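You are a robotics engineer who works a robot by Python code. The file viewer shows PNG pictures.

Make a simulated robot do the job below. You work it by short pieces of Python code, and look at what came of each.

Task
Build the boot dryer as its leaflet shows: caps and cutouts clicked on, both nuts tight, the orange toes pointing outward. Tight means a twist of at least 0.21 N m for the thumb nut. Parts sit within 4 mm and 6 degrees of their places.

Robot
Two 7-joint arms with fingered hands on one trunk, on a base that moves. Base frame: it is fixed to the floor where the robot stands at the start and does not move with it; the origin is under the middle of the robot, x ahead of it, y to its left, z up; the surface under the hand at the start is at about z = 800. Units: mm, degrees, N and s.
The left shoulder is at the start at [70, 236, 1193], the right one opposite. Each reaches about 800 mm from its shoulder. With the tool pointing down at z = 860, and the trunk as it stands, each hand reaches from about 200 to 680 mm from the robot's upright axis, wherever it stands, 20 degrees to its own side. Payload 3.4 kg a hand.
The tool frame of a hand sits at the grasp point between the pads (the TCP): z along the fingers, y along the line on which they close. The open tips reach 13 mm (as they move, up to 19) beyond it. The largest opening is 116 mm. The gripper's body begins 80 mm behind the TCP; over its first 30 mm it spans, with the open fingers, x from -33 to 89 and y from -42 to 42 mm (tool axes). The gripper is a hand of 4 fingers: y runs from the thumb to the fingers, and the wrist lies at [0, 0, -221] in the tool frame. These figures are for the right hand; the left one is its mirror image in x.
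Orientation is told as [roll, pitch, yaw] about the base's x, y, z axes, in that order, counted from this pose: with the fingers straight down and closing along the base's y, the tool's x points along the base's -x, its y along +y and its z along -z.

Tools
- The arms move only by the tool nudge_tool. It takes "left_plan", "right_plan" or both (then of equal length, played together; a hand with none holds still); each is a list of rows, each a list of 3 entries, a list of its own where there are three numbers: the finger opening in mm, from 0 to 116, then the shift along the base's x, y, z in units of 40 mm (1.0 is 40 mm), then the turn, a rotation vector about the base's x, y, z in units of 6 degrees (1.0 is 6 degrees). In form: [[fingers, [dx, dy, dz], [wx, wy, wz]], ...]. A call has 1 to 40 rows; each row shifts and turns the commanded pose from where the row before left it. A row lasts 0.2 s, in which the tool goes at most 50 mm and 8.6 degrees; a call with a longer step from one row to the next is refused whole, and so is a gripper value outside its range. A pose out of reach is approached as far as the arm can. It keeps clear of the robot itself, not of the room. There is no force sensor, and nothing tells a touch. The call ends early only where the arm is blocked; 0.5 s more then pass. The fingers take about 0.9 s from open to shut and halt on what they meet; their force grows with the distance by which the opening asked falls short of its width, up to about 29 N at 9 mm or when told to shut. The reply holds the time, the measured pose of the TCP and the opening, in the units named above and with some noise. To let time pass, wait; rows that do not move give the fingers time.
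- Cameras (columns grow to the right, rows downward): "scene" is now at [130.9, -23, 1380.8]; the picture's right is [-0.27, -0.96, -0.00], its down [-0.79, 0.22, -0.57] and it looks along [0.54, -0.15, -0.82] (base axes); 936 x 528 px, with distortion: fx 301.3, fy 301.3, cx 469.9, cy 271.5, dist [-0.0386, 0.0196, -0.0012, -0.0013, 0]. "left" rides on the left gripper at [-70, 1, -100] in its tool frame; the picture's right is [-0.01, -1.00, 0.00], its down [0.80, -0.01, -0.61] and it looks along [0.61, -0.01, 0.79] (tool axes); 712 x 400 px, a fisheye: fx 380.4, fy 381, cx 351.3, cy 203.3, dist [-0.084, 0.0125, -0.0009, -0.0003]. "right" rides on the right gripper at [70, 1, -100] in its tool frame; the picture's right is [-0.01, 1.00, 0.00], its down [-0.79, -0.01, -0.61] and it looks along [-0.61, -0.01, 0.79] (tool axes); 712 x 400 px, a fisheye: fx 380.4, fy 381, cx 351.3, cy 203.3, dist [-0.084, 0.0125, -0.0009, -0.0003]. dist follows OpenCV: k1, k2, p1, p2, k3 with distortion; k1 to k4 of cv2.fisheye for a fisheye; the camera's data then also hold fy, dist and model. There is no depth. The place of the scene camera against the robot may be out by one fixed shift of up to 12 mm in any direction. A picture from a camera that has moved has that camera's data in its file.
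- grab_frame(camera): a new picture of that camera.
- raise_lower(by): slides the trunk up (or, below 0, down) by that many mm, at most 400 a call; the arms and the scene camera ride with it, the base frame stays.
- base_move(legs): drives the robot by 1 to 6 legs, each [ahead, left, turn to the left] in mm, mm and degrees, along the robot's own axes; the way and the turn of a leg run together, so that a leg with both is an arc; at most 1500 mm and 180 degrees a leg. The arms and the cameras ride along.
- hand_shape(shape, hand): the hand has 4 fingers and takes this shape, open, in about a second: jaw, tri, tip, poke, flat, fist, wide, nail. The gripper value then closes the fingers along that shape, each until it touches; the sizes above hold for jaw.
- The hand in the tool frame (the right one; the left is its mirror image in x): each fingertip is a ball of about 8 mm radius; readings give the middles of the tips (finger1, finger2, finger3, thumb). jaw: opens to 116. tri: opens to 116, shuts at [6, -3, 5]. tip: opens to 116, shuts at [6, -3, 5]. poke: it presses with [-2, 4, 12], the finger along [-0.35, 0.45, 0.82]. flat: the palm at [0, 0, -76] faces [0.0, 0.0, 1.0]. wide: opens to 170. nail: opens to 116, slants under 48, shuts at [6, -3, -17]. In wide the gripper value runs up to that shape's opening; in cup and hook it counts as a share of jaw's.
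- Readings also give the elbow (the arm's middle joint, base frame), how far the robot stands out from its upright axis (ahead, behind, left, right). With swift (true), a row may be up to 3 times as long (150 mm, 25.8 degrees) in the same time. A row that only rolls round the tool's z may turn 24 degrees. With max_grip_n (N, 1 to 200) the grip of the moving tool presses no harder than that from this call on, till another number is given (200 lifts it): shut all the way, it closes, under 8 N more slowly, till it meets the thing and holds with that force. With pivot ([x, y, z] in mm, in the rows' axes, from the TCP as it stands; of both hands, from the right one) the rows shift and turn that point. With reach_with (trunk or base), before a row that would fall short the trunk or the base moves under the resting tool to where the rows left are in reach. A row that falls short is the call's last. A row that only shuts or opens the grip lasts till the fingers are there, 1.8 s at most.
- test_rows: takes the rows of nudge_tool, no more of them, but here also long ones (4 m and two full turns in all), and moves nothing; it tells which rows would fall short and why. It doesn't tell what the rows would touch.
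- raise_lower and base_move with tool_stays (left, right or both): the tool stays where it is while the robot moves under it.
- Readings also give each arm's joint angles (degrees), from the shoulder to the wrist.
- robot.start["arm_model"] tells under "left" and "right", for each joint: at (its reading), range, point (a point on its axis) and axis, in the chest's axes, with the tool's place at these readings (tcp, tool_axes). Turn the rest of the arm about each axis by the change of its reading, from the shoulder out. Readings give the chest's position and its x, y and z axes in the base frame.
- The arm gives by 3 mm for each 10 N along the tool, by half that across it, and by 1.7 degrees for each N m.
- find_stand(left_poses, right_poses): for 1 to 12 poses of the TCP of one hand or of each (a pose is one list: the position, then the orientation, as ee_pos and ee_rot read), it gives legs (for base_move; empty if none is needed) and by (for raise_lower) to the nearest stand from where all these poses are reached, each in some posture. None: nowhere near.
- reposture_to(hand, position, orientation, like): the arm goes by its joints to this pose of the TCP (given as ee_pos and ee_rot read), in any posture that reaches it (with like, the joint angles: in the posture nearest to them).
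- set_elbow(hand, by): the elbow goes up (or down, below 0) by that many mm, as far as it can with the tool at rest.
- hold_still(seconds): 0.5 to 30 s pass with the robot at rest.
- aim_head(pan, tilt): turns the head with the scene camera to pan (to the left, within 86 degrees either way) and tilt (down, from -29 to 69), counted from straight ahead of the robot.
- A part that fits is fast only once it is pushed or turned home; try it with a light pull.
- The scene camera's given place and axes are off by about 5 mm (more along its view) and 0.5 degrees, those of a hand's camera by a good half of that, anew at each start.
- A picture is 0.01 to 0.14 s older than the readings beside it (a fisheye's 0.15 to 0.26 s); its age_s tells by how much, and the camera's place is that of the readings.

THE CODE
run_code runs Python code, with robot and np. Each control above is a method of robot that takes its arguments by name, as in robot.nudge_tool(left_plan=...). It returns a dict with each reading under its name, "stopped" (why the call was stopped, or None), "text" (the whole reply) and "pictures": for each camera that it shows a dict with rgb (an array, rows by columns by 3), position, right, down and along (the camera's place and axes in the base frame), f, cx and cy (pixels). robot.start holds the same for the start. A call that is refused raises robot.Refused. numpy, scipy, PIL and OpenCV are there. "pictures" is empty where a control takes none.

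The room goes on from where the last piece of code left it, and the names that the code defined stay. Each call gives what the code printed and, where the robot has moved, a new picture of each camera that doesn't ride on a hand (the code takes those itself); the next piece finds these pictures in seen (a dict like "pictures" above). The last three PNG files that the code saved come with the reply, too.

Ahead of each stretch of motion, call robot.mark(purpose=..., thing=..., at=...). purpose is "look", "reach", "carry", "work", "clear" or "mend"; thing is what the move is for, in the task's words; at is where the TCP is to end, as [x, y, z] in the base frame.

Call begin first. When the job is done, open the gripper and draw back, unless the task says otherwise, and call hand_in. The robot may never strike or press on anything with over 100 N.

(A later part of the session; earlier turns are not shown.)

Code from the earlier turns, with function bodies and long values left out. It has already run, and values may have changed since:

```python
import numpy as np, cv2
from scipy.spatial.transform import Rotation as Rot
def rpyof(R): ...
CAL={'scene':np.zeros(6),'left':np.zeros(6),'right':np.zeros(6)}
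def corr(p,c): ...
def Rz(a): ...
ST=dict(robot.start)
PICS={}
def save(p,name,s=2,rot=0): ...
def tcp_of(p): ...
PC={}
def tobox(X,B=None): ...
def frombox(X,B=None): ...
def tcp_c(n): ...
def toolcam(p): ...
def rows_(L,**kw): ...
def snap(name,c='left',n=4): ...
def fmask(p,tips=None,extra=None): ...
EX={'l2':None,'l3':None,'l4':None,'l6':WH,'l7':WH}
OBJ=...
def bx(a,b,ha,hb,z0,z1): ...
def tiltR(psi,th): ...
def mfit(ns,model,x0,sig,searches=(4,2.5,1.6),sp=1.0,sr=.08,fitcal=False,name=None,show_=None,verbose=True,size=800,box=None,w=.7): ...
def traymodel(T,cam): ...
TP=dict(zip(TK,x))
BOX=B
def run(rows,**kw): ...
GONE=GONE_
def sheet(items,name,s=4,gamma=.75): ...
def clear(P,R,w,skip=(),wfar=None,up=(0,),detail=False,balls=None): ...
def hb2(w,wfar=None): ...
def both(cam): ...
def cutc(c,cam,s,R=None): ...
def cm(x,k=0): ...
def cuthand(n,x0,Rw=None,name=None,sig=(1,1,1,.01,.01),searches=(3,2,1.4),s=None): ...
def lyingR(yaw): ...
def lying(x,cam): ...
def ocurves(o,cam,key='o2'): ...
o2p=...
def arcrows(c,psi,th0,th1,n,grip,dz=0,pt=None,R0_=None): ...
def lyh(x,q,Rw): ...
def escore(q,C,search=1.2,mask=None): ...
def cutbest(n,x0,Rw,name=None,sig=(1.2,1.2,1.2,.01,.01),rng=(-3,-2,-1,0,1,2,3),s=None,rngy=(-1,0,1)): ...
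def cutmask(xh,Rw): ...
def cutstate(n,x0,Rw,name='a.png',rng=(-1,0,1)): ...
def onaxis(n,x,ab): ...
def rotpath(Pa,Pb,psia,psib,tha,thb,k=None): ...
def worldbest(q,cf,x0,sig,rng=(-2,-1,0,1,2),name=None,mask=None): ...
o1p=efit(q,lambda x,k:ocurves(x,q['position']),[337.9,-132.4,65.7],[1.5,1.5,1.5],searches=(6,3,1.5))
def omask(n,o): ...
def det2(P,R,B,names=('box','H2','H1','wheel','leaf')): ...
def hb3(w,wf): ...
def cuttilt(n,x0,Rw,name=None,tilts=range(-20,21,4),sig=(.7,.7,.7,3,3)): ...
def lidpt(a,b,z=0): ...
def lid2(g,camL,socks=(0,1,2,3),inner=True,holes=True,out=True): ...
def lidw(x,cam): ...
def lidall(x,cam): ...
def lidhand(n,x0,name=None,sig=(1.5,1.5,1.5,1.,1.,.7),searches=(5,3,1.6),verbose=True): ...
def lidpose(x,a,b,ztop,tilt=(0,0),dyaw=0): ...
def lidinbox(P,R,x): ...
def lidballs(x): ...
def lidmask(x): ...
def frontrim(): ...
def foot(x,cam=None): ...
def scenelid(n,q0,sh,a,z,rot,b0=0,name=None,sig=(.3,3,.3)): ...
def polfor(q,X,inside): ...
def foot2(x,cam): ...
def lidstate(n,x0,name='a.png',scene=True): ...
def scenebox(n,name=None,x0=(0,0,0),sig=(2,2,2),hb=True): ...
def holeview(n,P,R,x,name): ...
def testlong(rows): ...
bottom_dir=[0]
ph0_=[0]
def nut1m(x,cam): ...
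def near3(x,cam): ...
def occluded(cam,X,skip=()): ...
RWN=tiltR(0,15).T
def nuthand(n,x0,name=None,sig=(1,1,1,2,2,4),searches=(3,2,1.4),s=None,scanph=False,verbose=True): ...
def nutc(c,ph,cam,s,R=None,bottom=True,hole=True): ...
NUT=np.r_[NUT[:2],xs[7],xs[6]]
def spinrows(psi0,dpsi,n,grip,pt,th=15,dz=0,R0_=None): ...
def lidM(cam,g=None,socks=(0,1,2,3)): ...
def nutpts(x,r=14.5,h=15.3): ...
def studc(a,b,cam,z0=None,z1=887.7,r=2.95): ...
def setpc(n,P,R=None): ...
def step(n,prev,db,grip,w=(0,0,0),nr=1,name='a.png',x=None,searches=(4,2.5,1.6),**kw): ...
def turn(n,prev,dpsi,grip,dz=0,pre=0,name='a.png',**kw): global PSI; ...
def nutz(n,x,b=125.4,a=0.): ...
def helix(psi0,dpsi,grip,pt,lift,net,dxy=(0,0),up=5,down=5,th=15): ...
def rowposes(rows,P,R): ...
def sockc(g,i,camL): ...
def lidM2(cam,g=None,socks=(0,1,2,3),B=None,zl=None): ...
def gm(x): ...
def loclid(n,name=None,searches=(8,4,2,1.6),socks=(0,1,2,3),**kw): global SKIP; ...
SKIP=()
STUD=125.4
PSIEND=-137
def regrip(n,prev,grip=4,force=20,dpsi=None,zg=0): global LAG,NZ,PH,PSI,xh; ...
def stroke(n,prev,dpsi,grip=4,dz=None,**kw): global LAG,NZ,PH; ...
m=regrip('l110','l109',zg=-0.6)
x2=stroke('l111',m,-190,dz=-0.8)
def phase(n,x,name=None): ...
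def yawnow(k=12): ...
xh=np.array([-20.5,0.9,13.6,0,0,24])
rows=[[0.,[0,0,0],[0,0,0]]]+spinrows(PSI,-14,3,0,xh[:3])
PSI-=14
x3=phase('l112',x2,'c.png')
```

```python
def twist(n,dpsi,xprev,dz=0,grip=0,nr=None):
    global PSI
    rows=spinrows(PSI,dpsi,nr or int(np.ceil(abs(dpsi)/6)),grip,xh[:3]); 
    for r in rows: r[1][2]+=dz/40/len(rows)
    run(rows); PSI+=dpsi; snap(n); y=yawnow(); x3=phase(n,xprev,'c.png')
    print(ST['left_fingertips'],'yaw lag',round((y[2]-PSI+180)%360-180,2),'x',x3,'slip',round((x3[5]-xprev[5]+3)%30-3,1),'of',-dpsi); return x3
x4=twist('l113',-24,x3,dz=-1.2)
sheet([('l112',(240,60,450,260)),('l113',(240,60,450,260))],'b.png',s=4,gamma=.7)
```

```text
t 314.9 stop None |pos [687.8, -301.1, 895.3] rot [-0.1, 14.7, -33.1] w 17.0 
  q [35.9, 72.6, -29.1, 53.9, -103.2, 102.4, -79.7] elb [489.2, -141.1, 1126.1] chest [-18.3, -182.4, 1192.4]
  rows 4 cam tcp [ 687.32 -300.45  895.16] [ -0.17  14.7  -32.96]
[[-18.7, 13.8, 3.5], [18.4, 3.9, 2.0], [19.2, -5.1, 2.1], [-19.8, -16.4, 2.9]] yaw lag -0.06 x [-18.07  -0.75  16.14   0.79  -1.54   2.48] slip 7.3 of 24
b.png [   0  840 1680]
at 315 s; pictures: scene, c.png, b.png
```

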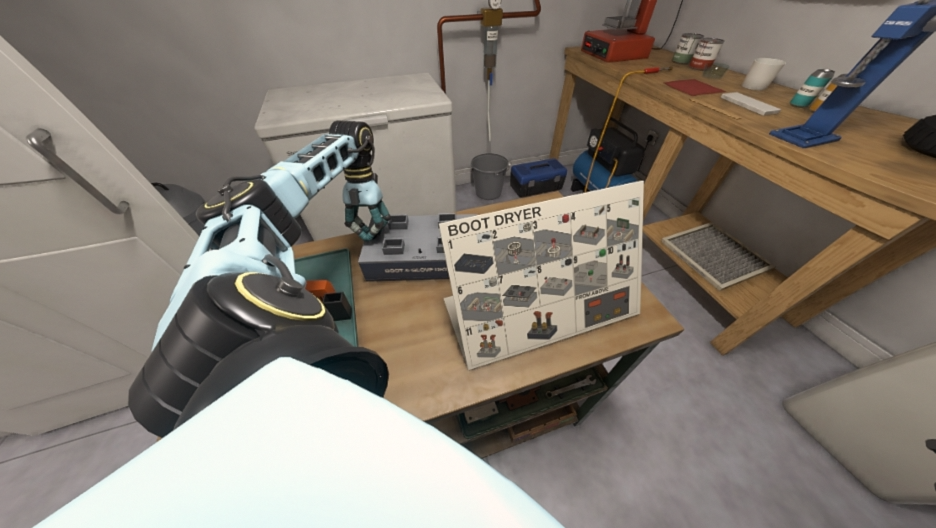

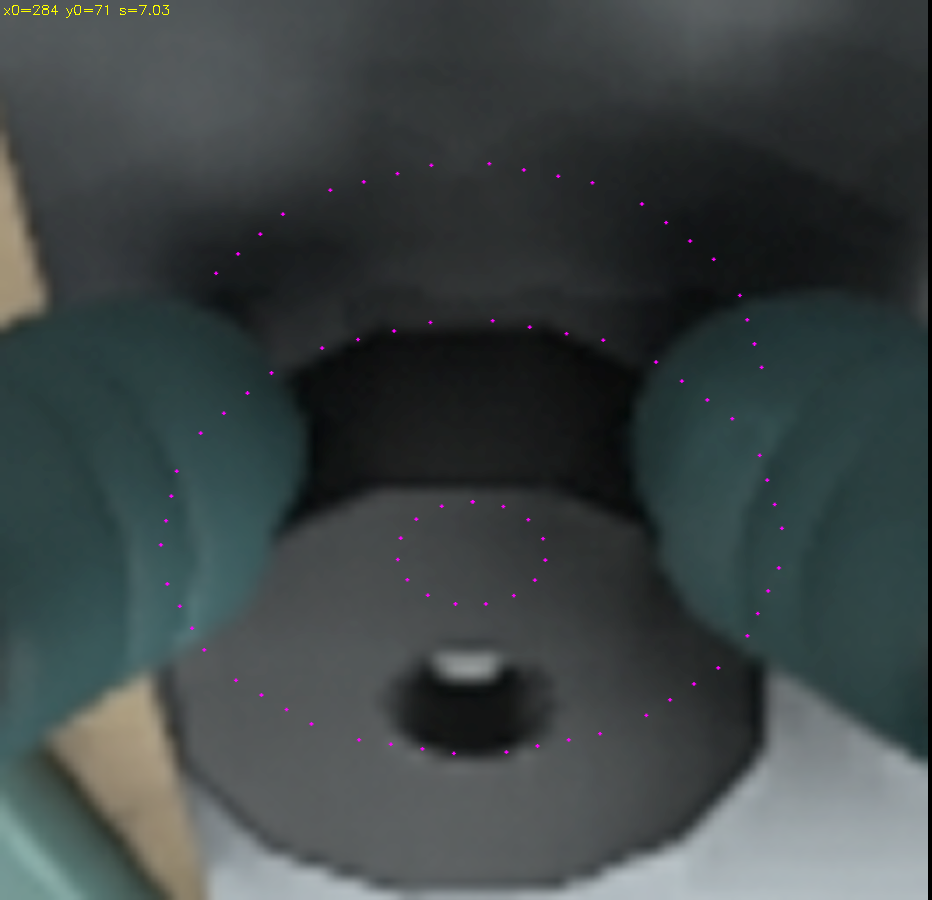

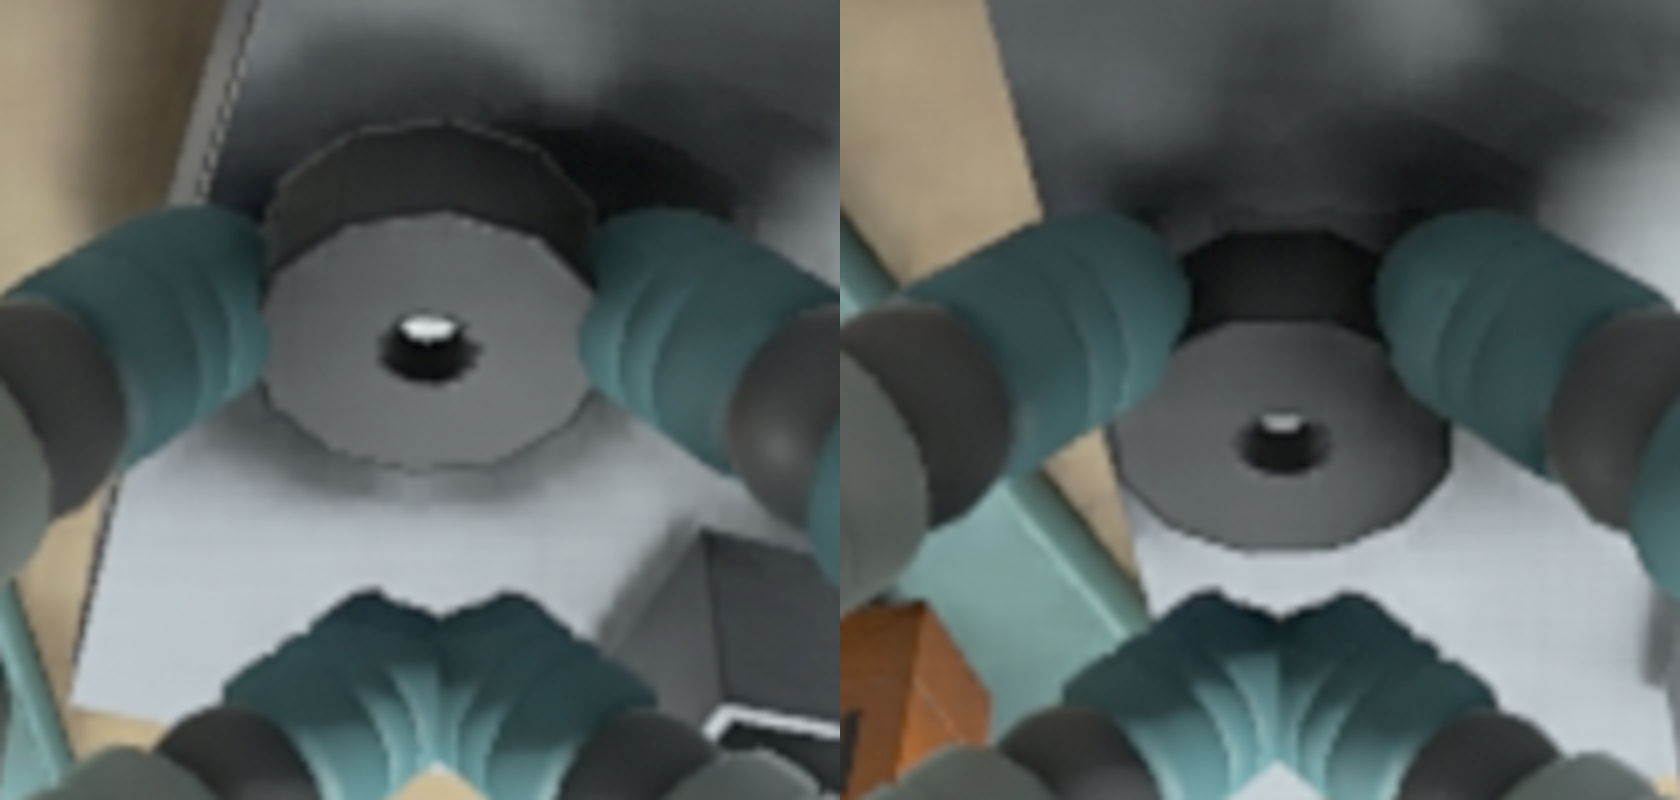

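```python
save(PICS['l113'],'b.png')
P,R=loclid('l112',searches=(8,5,2.5,1.6)); print(P, tcp_of(PICS['l112'])[0])
Pr,Rr=tcp_of(PICS['l113']); EX['l113']=nutpts([-11,0,15,0,0]); PC['l113']=PC['l112'].copy()
P,R=loclid('l113','a.png',searches=(10,6,3,1.6)); print(P,Pr)
x0=np.r_[R.T@(frombox([0,STUD,875.7])-P),0,0,15]; print(x0); x4=phase('l113',x0,'c.png'); print(x4); nutz('l113',x4)
```

```text
l112 [ 0.42 -0.72  0.83  0.03  0.03  0.02] n 189 med 0.21
  tcp in box [-13.67 120.98 895.28] [-0.22 15.2  -9.24]
[ 681.08 -305.52  895.28] [ 681.34 -305.06  896.4 ]
l113 [ 1.9  -1.34 -0.34  0.08 -0.15  0.02] n 102 med 0.32
  tcp in box [ -9.36 126.65 894.17] [ -0.09  14.62 -33.07]
[ 687.5  -302.44  894.17] [ 687.32 -300.45  895.16]
[-13.8   -0.26  15.49   0.     0.    15.  ]
[-18.69  -0.25   8.48   0.03   0.05  10.36]
l113 free [  6.47 124.75 881.25] on axis [  0.   125.41 874.46] in hand [-14.11  -0.24  16.69] phase 10.4
at 315 s; pictures: b.png, a.png, c.png
```

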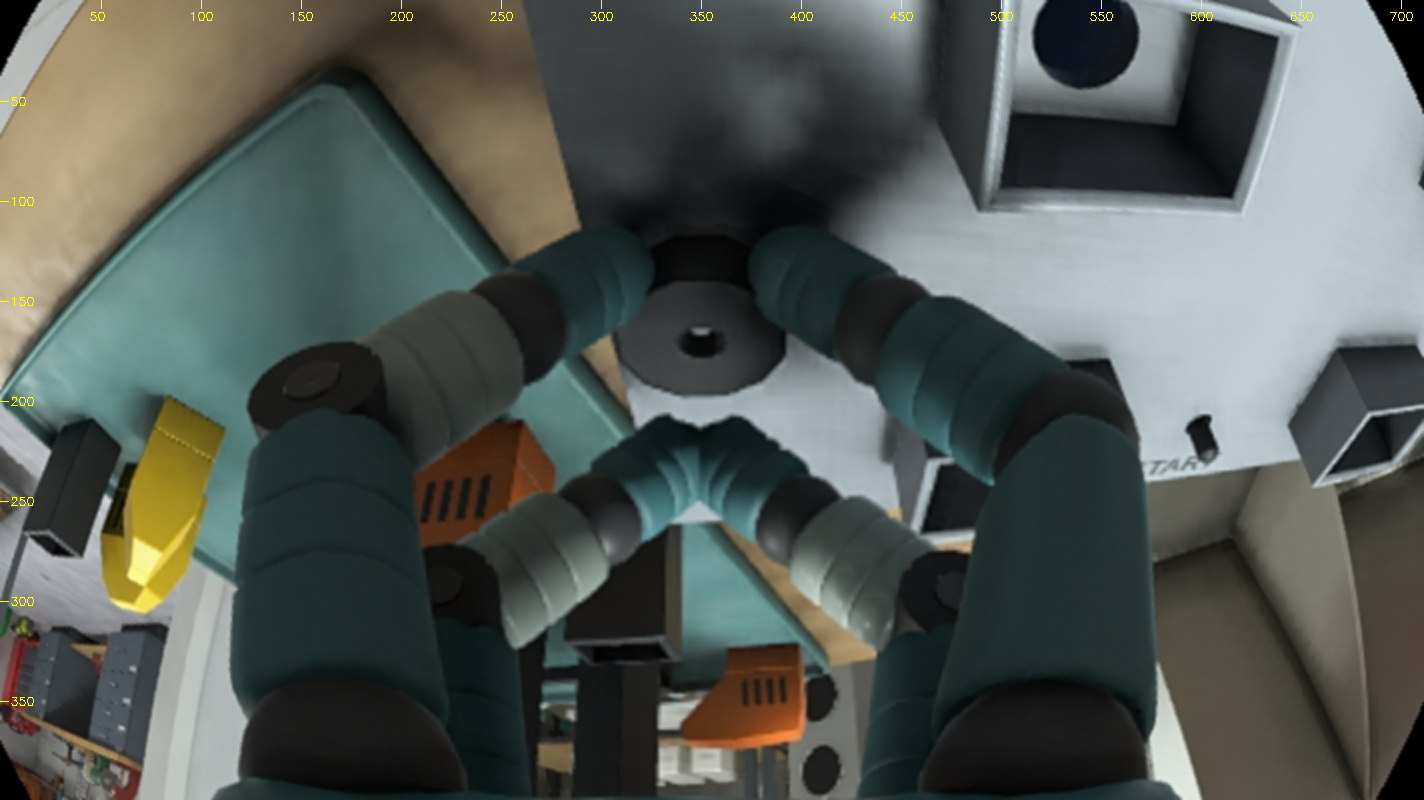

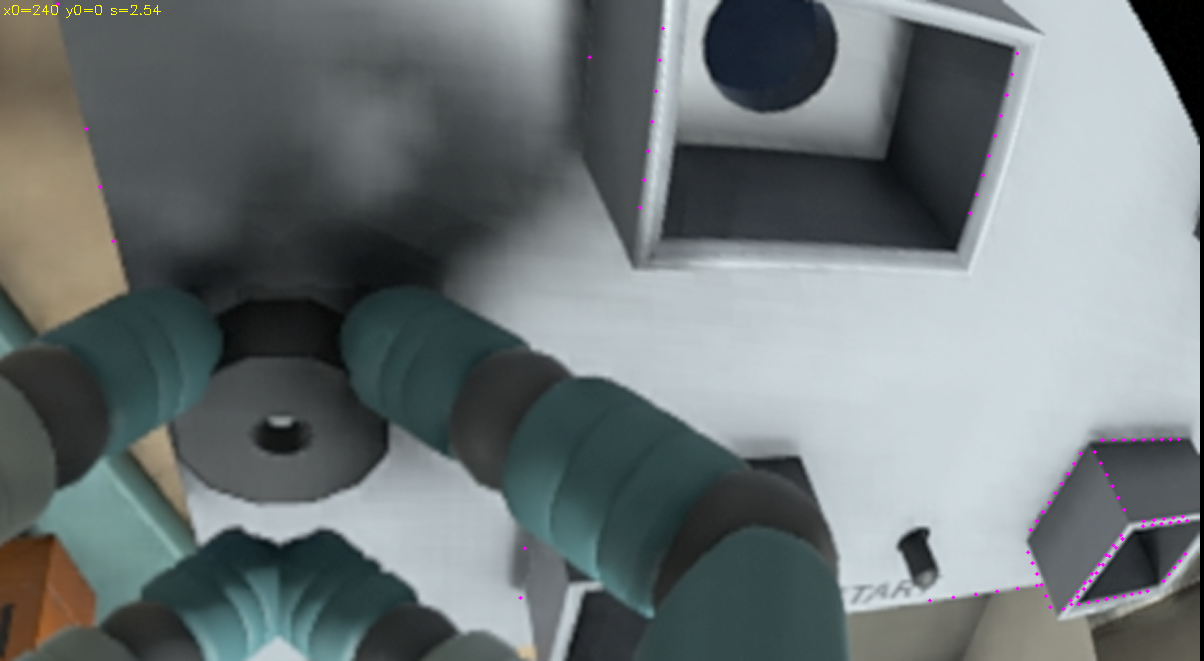

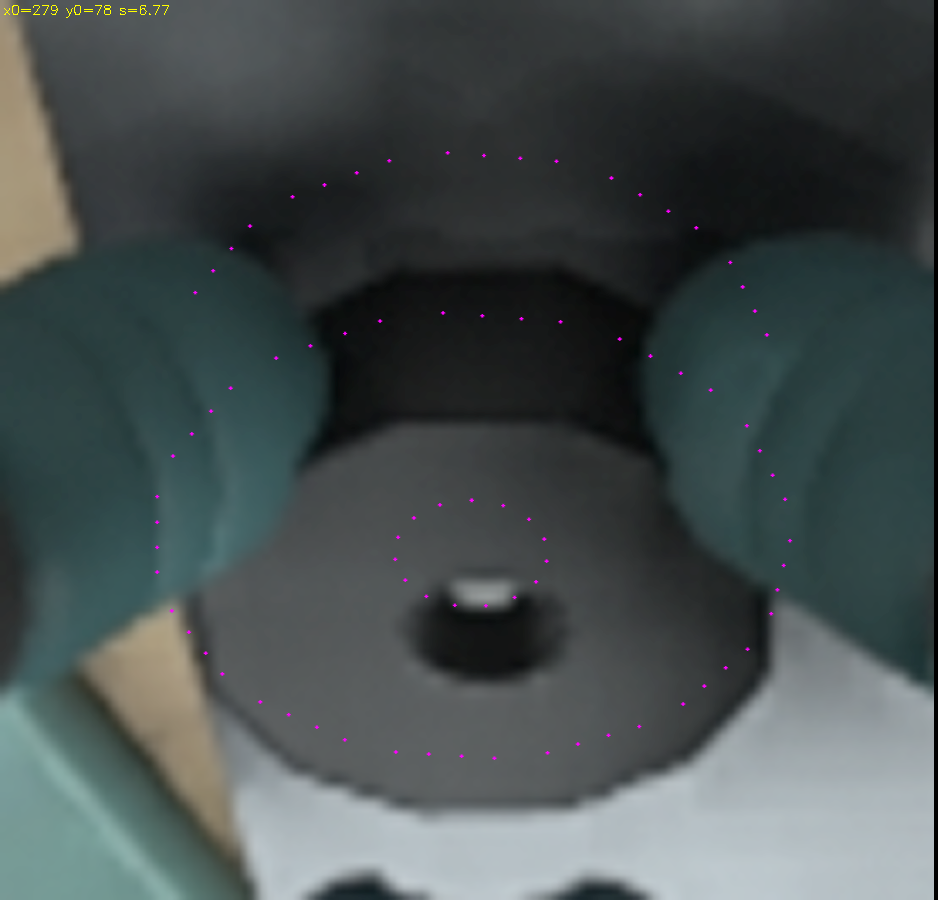

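```python
print(GONE)
snap('s113','scene')
q=corr(PICS['l113'],CAL['left']+PC['l112']); m=fmask(PICS['l113'],extra=nutpts([-11,0,15,0,0]))
out=[]
for da in np.arange(-8,4.1,1):
    for db in np.arange(-4,4.1,1):
        for dy in np.arange(-1,3.1,.5):
            B=BOX.copy(); B[:2]+=(Rz(BOX[3])@[da,db,0])[:2]; B[3]+=dy
            C=[c for o,Cc in lidM2(q['position'],B=B,socks=(1,2)) for c in Cc]
            out.append((escore(q,C,1.5,m),da,db,dy))
out.sort(reverse=True); print(out[:8])
```

```text
{'h1', 'h2', 'red', 'fi', 'lid'}
[(np.float64(69.23988988276142), np.float64(-2.0), np.float64(1.0), np.float64(0.5)), (np.float64(67.96241691731821), np.float64(-2.0), np.float64(1.0), np.float64(1.0)), (np.float64(60.10510145733643), np.float64(-1.0), np.float64(1.0), np.float64(0.5)), (np.float64(57.86920236154482), np.float64(-4.0), np.float64(2.0), np.float64(2.5)), (np.float64(57.04545147419257), np.float64(-1.0), np.float64(0.0), np.float64(0.0)), (np.float64(56.979300414594555), np.float64(-4.0), np.float64(2.0), np.float64(3.0)), (np.float64(56.10588352432911), np.float64(-3.0), np.float64(0.0), np.float64(1.5)), (np.float64(55.89858709140262), np.float64(-3.0), np.float64(2.0), np.float64(2.0))]
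at 315 s; pictures: none, as the robot has not moved
```

```python
B=BOX.copy(); B[:2]+=(Rz(BOX[3])@[-2,1,0])[:2]; B[3]+=.7
def fitbox(ns,B0,name=None,tray=True,sig=(3,3,1.),searches=(4,2.5,1.6),sp=1.2,**kw):
    global SKIP
    old=SKIP; SKIP=('box','sFL','sFR','sRL','sRR')
    def mod(x,c):
        M=lidM2(c,B=np.array([x[0],x[1],0,x[2]]))
        if tray:
            M+=traymodel(TP,c)
            for k,p in (('o1',o1p),('o2',o2p)):
                if k not in GONE: M.append((k,ocurves(p,c)))
        return M
    x=mfit(ns,mod,B0[[0,1,3]],sig,searches=searches,sp=sp,name=name,**kw); SKIP=old
    Bn=np.array([x[0],x[1],0,x[2]]); print('shift in box axes',tobox(Bn[:3])[:2],Bn[3]-BOX[3],'left stud',tobox(frombox([0,125.4,0],Bn))[:2]); return Bn
print(o1p,o2p)
sheet([('s88',(340,195,460,300)),('s113',(340,195,460,300))],'b.png',s=7)
print(PICS['s88']['position'],PICS['s113']['position'],[k for k in PICS if k[0]=='s'][-6:])
```

```text
[ 339.65 -131.33   66.18] [ 603.88 -149.16   70.6 ]
b.png [   0  840 1680]
[  84.2 -144.1 1394.1] [  80.  -270.2 1390.1] ['s42', 's46', 's84', 's85', 's88', 's113']
at 315 s; pictures: b.png
```

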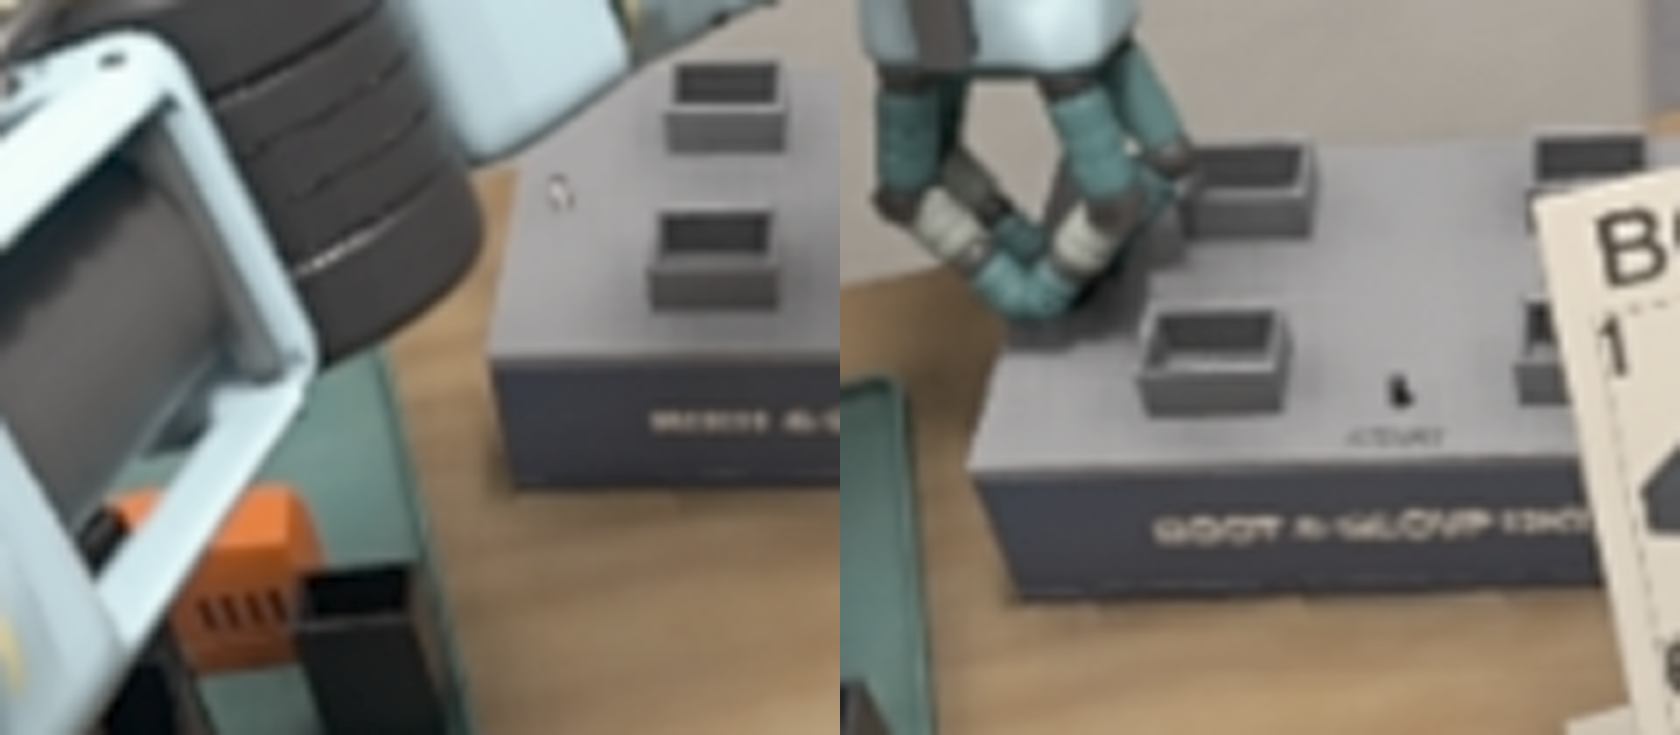

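```python
pc112=PC['l112'].copy()
PC['l113']=pc112.copy()
B1=fitbox(['l113'],B,'a.png',size=900,searches=(4,3,2,1.6),sp=1.0)
P,R=tcp_c('l113'); print(P,tobox(P,B1))
x0=np.r_[R.T@(frombox([0,STUD,875.7],B1)-P),0,0,15]; print(x0); x4=phase('l113',x0,'c.png'); print(x4)
B0=fitbox(['l111','l112'],BOX,'b.png',size=900,searches=(4,3,2,1.6),sp=1.0)
```

```text
l113 [-0.47 -0.38  1.22 -0.05  0.02  0.11] n 492 med 0.32
x [ 635.46 -416.55  -26.03]
shift in box axes [-3.58  1.37] 1.1254372941056197 left stud [ -6.05 126.75]
[ 686.87 -299.68  894.19] [ -5.09 127.57 894.19]
[-9.85 -1.45 16.53  0.    0.   15.  ]
[-11.07  -0.75  14.23   0.16  -0.45  17.6 ]
l111 [ 0.99 -1.21  0.51 -0.09 -0.09 -0.1 ] n 266 med 0.29
l112 [ 1.31 -0.79  0.91  0.07 -0.04  0.17] n 259 med 0.21
x [ 637.71 -420.03  -27.31]
shift in box axes [ 0.01 -0.7 ] -0.15308764596348823 left stud [  0.34 124.7 ]
at 315 s; pictures: a.png, c.png, b.png
```

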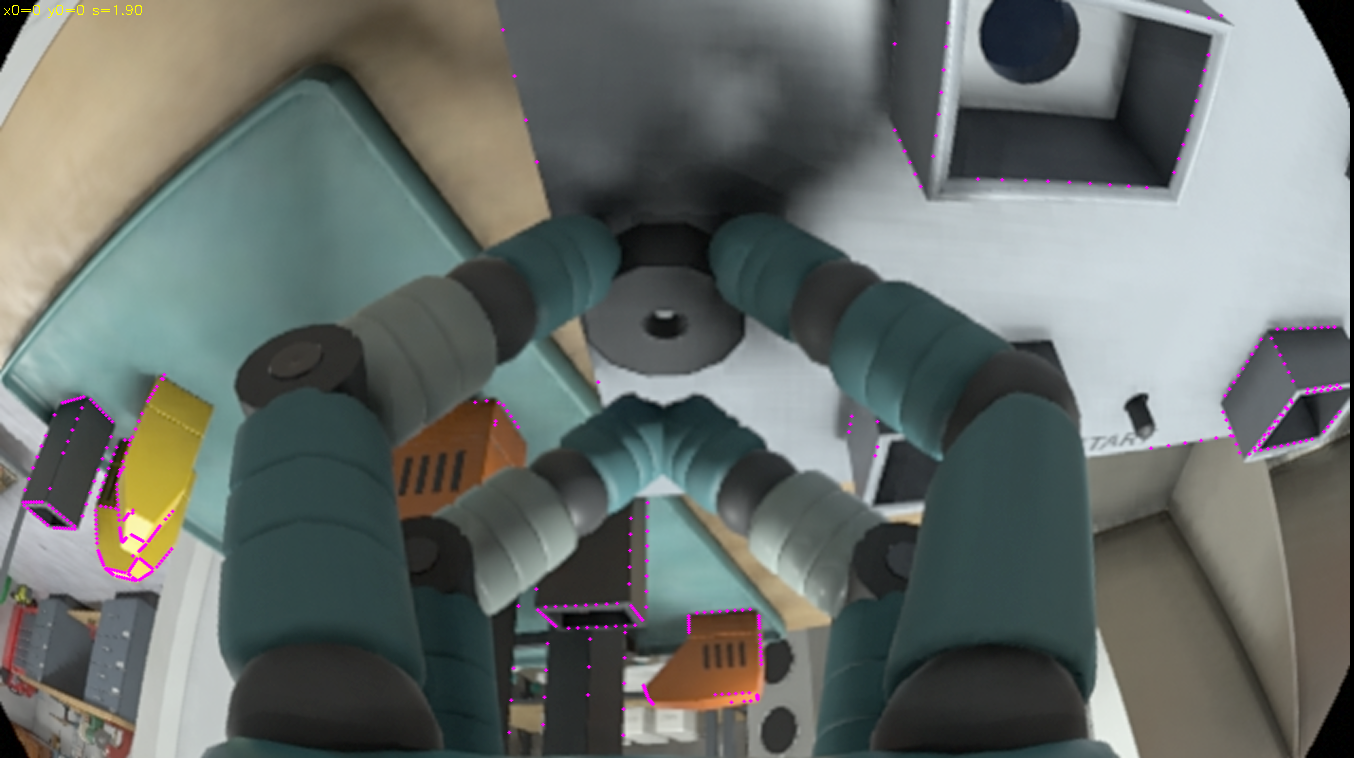

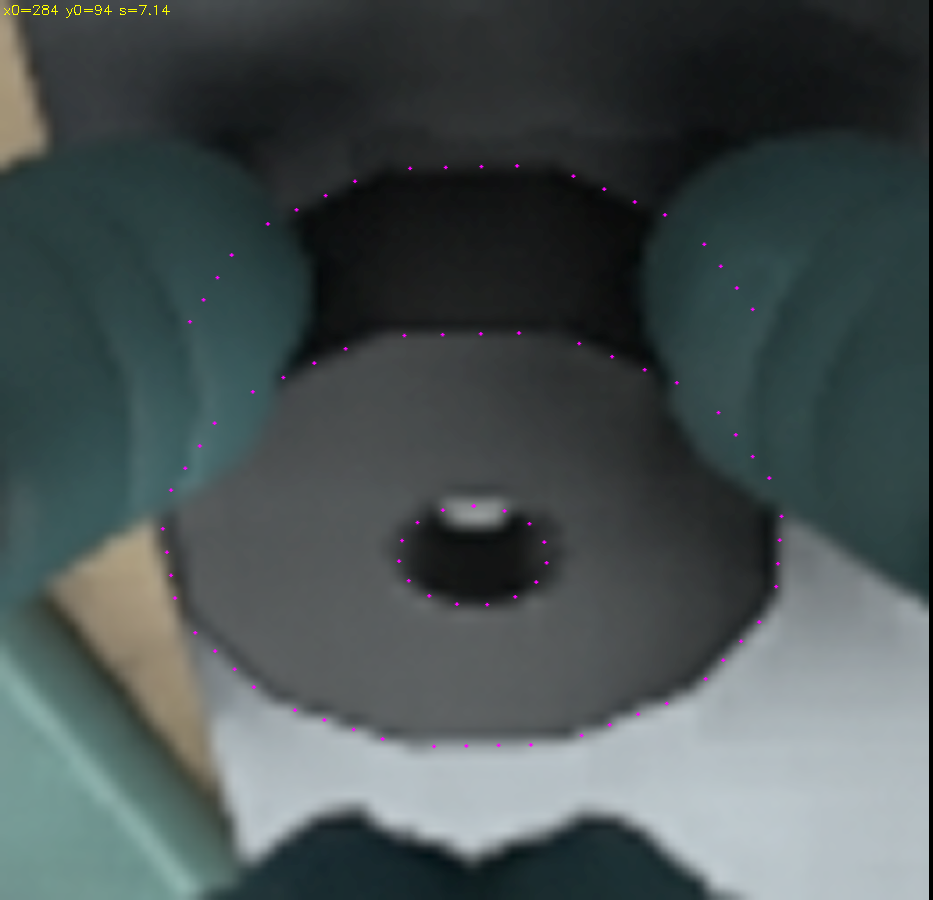

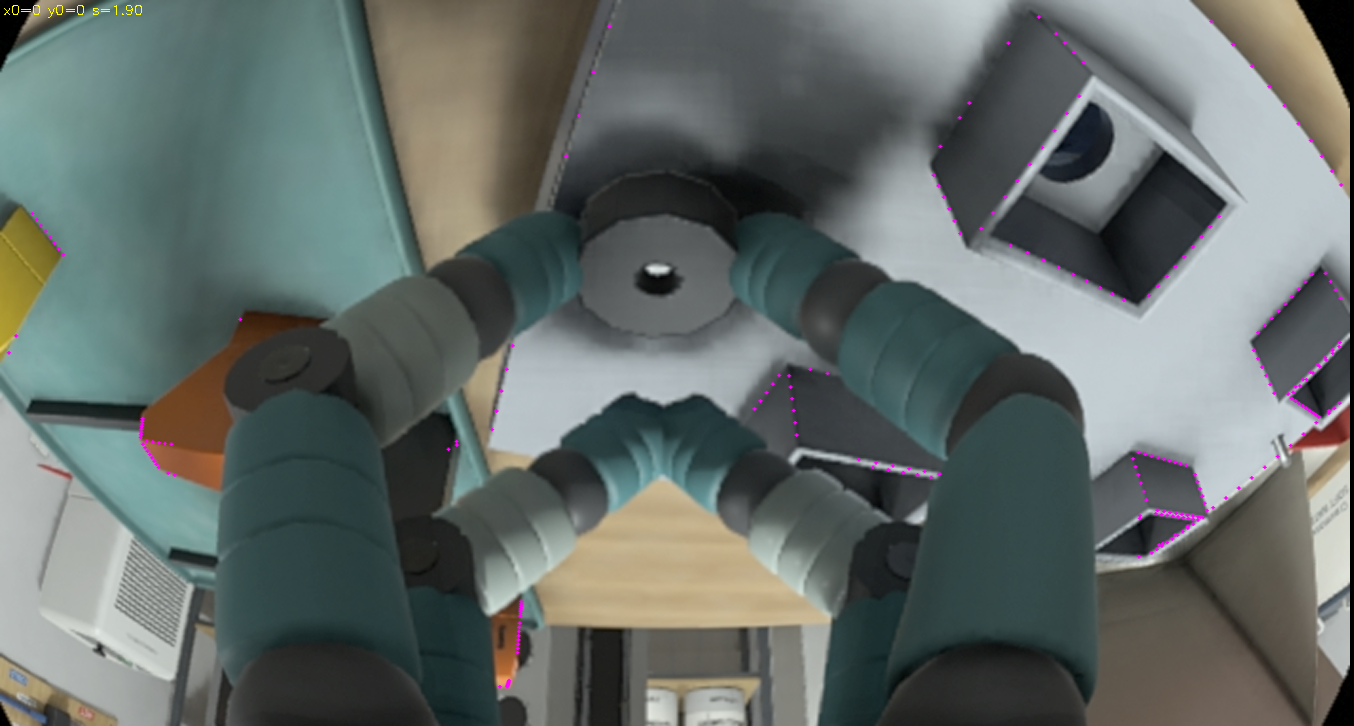

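```python
def setbox(Bn):
    global BOX
    BOX=np.array(Bn,float)
    OBJ['box']=[bx(0,0,84.9,144.7,804,875.5),bx(-57.8,0,3.1,3.1,870,887),bx(0,125.4,13.7,13.7,870,891.2),bx(0,-125.4,3,3,870,888)]
    for k,(a,b) in zip(('sFL','sFR','sRL','sRR'),[(-45.9,63.65),(-45.9,-63.65),(45.9,63.65),(45.9,-63.65)]): OBJ[k]=[bx(a,b,17.4,23.3,875.5,897.2)]
BOXold=BOX.copy(); setbox(B1); NZ=875.7
P,R=tcp_c('l113'); Pc=np.array([683.0,-299.0,893.9])      # commanded pose, estimated
XT=np.array([-21.7,0.8,14.7])
PSI2=PSI+17.6-13; Rt=tiltR(PSI2,15); tgt=frombox([0,STUD,NZ])-Rt@XT; print(PSI,PSI2,tgt,tgt-Pc,clear(tgt,Rt,38,skip=('box',),balls=hb2(38),detail=True))
robot.mark(purpose='mend',thing='thumb nut',at=[float(v) for v in tgt])
rows_([(38,[0,0,0],[0,0,0],1),(38,[0,0,0],[0,0,0],1),(38,tgt-Pc,[0,0,PSI2-PSI],2)],max_grip_n=200); PSI=PSI2
snap('l114'); EX['l114']=nutpts(np.r_[XT,0,0,0]); PC['l114']=pc112.copy()
B2=fitbox(['l114'],BOX,'a.png',size=900,searches=(5,3,2,1.6),sp=1.2)
P,R=tcp_c('l114'); x0=np.r_[R.T@(frombox([0,STUD,NZ],B2)-P),0,0,15]; print(P,x0); x5=phase('l114',x0,'c.png'); print(x5)
```

```text
-32.89999999999998 -28.299999999999976 [ 675.01 -296.44  895.52] [-7.99  2.56  1.62] [('sFL', 2.5), ('sRL', 18.1), ('floor', 70.9)]
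t 317.4 stop None |pos [676.2, -296.5, 896.8] rot [0.1, 15.1, -28.5] w 37.9 
  q [30.9, 75.5, -27.7, 57.8, -98.4, 101.2, -73.5] elb [492.3, -127.7, 1135.8] chest [-20.6, -181.8, 1191.8]
  cam tcp [ 677.75 -295.5   897.  ] [ -0.07  15.17 -28.53]
l114 [-0.25  0.4   2.07 -0.04 -0.05  0.  ] n 473 med 0.29
x [ 635.52 -415.76  -25.65]
shift in box axes [-0.3   0.73] 0.3807527310693537 left stud [ -1.13 126.13]
[ 676.2  -294.27  896.12] [-20.78  -0.91  15.52   0.     0.    15.  ]
[-21.19  -0.4   13.97   0.26  -0.74  13.54]
at 317 s; pictures: scene, a.png, c.png
```

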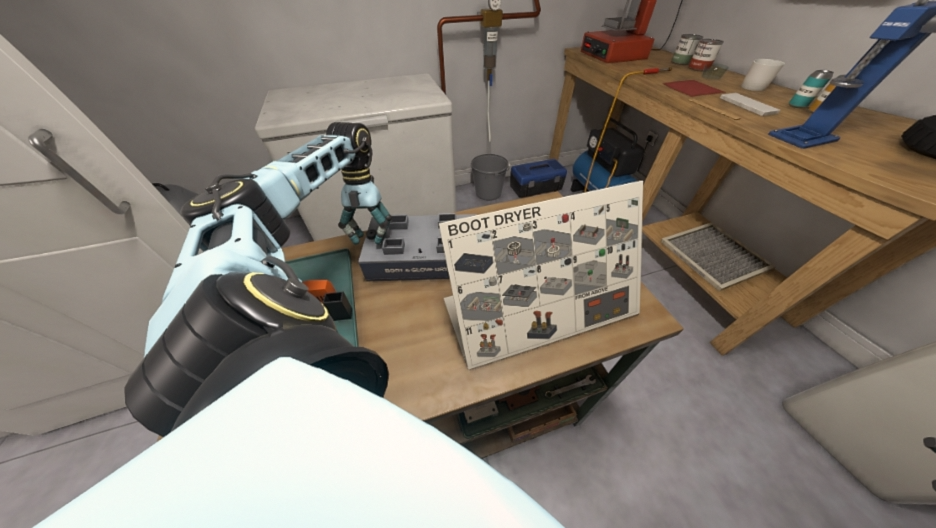

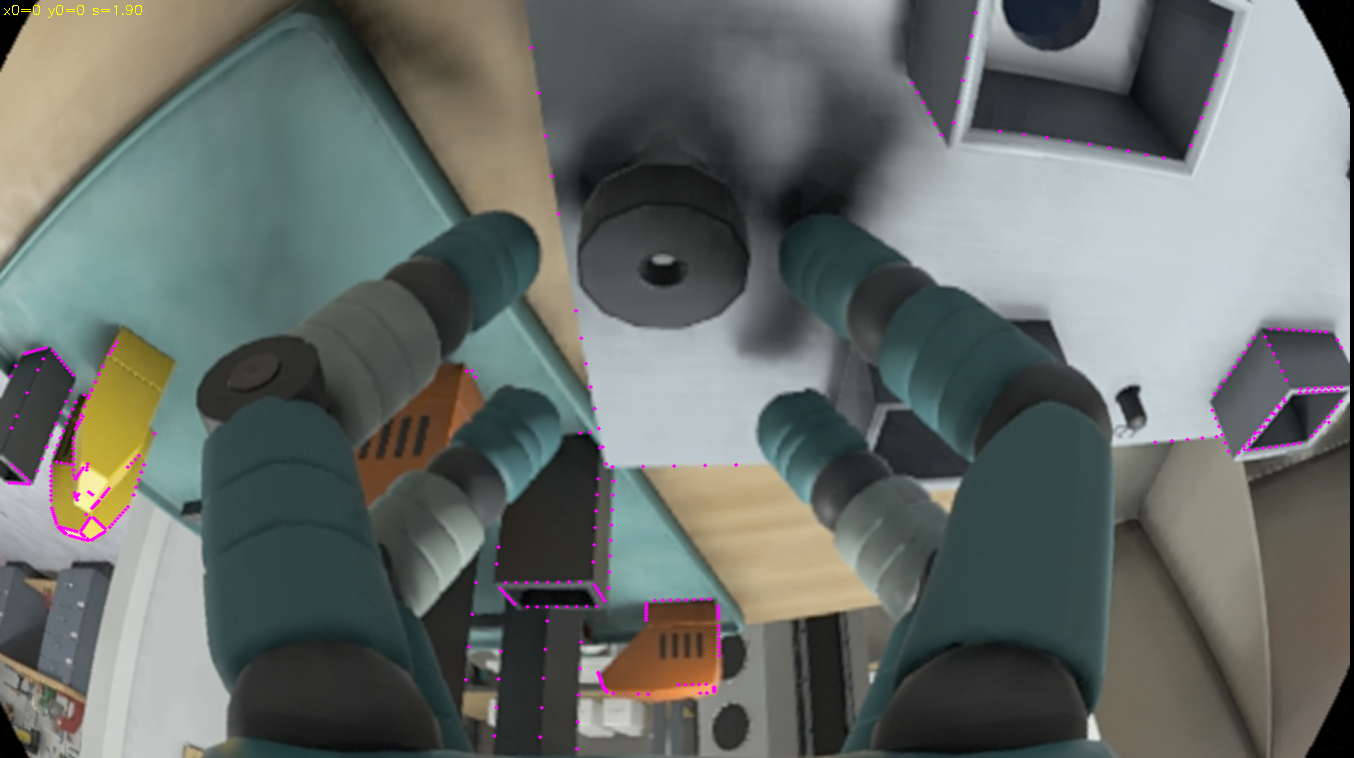

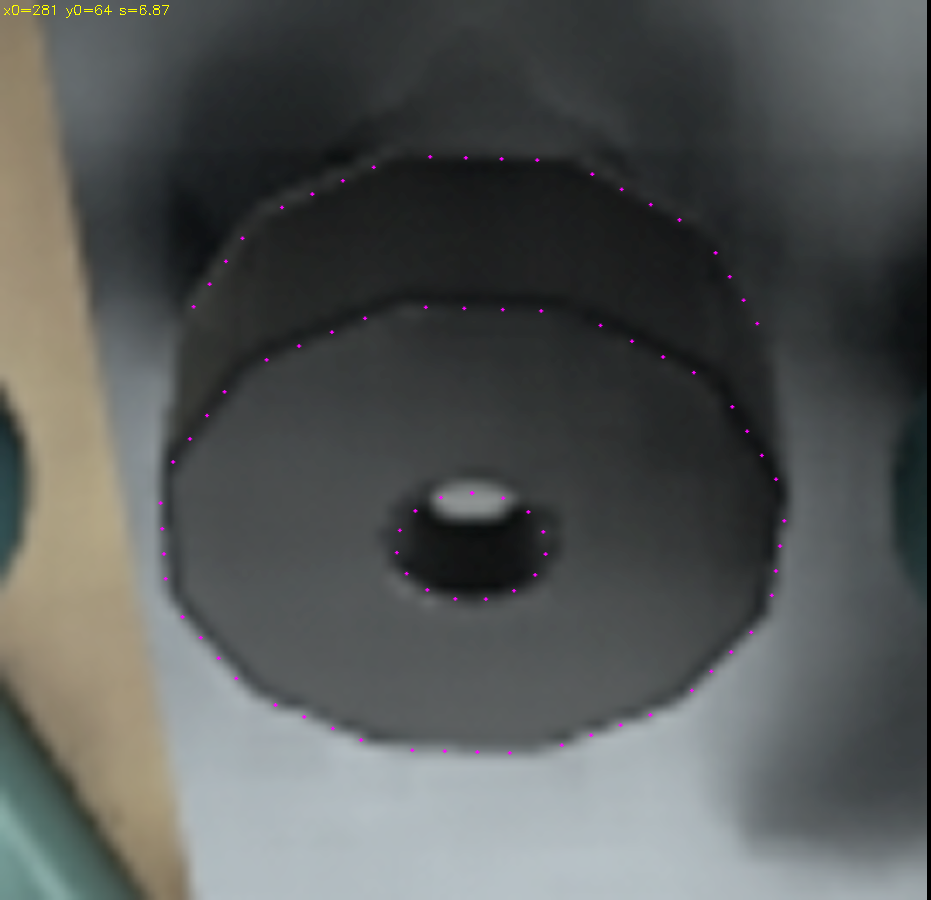

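```python
setbox(B2); robot.mark(purpose='work',thing='thumb nut',at=[float(v) for v in P])
d=R@np.array([0.9,-1.2,0]); d[2]=0
rows_([(30,d,[0,0,0],1),(0,[0,0,0],[0,0,0],1),(0,[0,0,0],[0,0,0],1)],max_grip_n=200)
snap('l115'); EX['l115']=EX['l114']; setpc('l115',P+d); Pa,Ra=loclid('l115',searches=(4,2.5,1.6)); xa=phase('l115',x5); print(xa,ST['left_fingertips'])
rows_([(0,[0,0,-7.5],[0,0,0],3)])
snap('l116'); EX['l116']=EX['l114']; setpc('l116',Pa-[0,0,1.]); Pb,Rb=loclid('l116',searches=(6,4,2.5,1.6)); xb=phase('l116',xa); print(xb,ST['left_fingertips'])
print('hand went',Pb-Pa,'reported',tcp_of(PICS['l116'])[0]-tcp_of(PICS['l115'])[0])
sheet([('l115',(240,60,450,260)),('l116',(240,60,450,260))],'b.png',s=4,gamma=.7)
```

```text
t 318.9 stop None |pos [675.5, -296.6, 897.3] rot [0.1, 15.2, -28.5] w 19.5 
  q [30.4, 75.8, -27.6, 58.4, -97.9, 101.1, -73.1] elb [494.1, -125.0, 1137.2] chest [-20.7, -181.7, 1191.8]
  cam tcp [ 674.86 -295.06  898.21] [  0.03  15.11 -28.48]
l115 [-0.73 -1.67  1.65 -0.08  0.03  0.14] n 127 med 0.14
  tcp in box [-17.14 126.52 896.01] [ -0.1   15.19 -28.58]
[-22.6    0.52  13.29   1.78  -1.15  10.95] [[-19.0, 22.1, 3.5], [18.5, 8.7, 5.2], [19.4, -9.8, 5.5], [-18.2, -20.9, 3.9]]
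t 319.9 stop None |pos [674.6, -295.5, 894.6] rot [0.0, 14.8, -28.5] w 17.4 
  q [30.2, 75.5, -27.7, 58.2, -98.1, 100.4, -73.3] elb [492.8, -128.1, 1134.8] chest [-20.8, -180.4, 1192.0]
  cam tcp [ 674.63 -295.97  893.87] [  0.11  14.84 -28.43]
l116 [-1.49  0.15  1.15 -0.08  0.02  0.16] n 123 med 0.12
  tcp in box [-17.64 126.38 893.41] [ -0.03  14.92 -28.55]
[-22.96   0.74  10.35   1.58  -0.86  22.77] [[-18.9, 19.5, 4.0], [19.4, 4.7, 4.7], [18.9, -5.0, 3.8], [-18.0, -16.3, 3.0]]
hand went [-0.52  0.09 -2.59] reported [-0.24 -0.92 -4.34]
b.png [   0  840 1680]
at 320 s; pictures: scene, b.png
```

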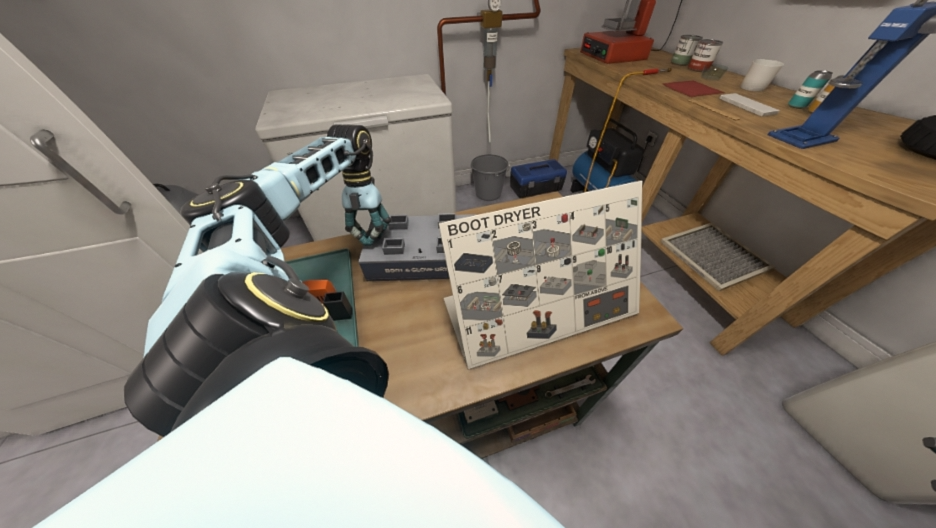

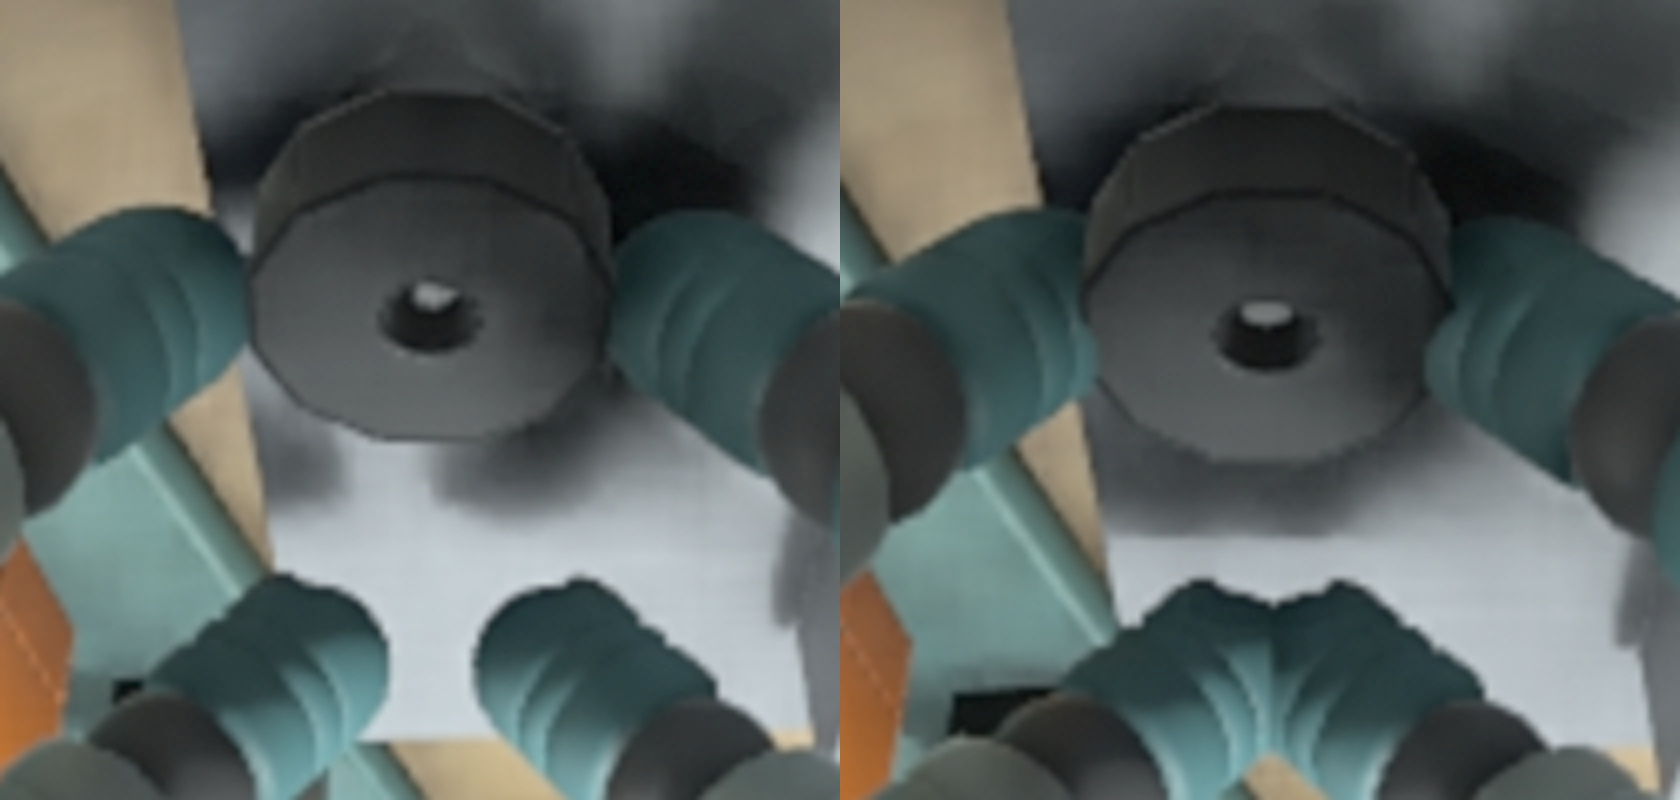

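```python
rows_([(0,[0,0,-3.5],[0,0,0],2)])
snap('l117'); EX['l117']=EX['l114']; setpc('l117',Pb-[0,0,.7]); Pc_,Rc_=loclid('l117',searches=(4,2.5,1.6)); print(ST['left_fingertips'])
print('hand went',Pc_-Pb,'reported',tcp_of(PICS['l117'])[0]-tcp_of(PICS['l116'])[0])
for n in ('l115','l116','l117'):
    Pn,Rn=tcp_c(n); x0=np.r_[Rn.T@(frombox([0,STUD,NZ])-Pn),0,0,13]; print(x0); nuthand(n,x0,sig=(1,1,1,.5,.5,3),name='c.png')
sheet([('l116',(240,60,450,260)),('l117',(240,60,450,260))],'b.png',s=4,gamma=.7)
```

```text
t 320.5 stop None |pos [674.9, -297.0, 892.6] rot [0.2, 14.6, -28.4] w 17.6 
  q [30.3, 75.3, -27.8, 57.9, -98.5, 100.1, -73.3] elb [489.5, -130.3, 1133.3] chest [-22.1, -180.2, 1192.1]
  cam tcp [ 673.95 -295.95  893.65] [  0.13  14.53 -28.45]
l117 [-1.76 -0.79  0.84 -0.1   0.05  0.06] n 121 med 0.15
  tcp in box [-17.46 126.3  892.68] [  0.05  14.63 -28.47]
[[-18.9, 19.5, 4.0], [19.4, 4.7, 4.7], [18.9, -5.0, 3.8], [-18.0, -16.3, 3.0]]
hand went [ 0.13 -0.14 -0.73] reported [-0.69  0.03 -0.21]
[-21.89  -0.21  15.1    0.     0.    13.  ]
fit [-22.66   0.38  13.17   1.25  -1.28  12.12] n 64 med|r| 0.3 inl 0.77
[-21.62  -0.07  12.56   0.     0.    13.  ]
fit [-22.     0.78  11.7   -0.59   0.04  13.14] n 52 med|r| 0.26 inl 0.75
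[-21.21  -0.05  12.02   0.     0.    13.  ]
fit [-21.37  -0.04  11.64  -0.11  -0.28  13.7 ] n 53 med|r| 0.47 inl 0.68
b.png [   0  840 1680]
at 321 s; pictures: scene, c.png, b.png
```

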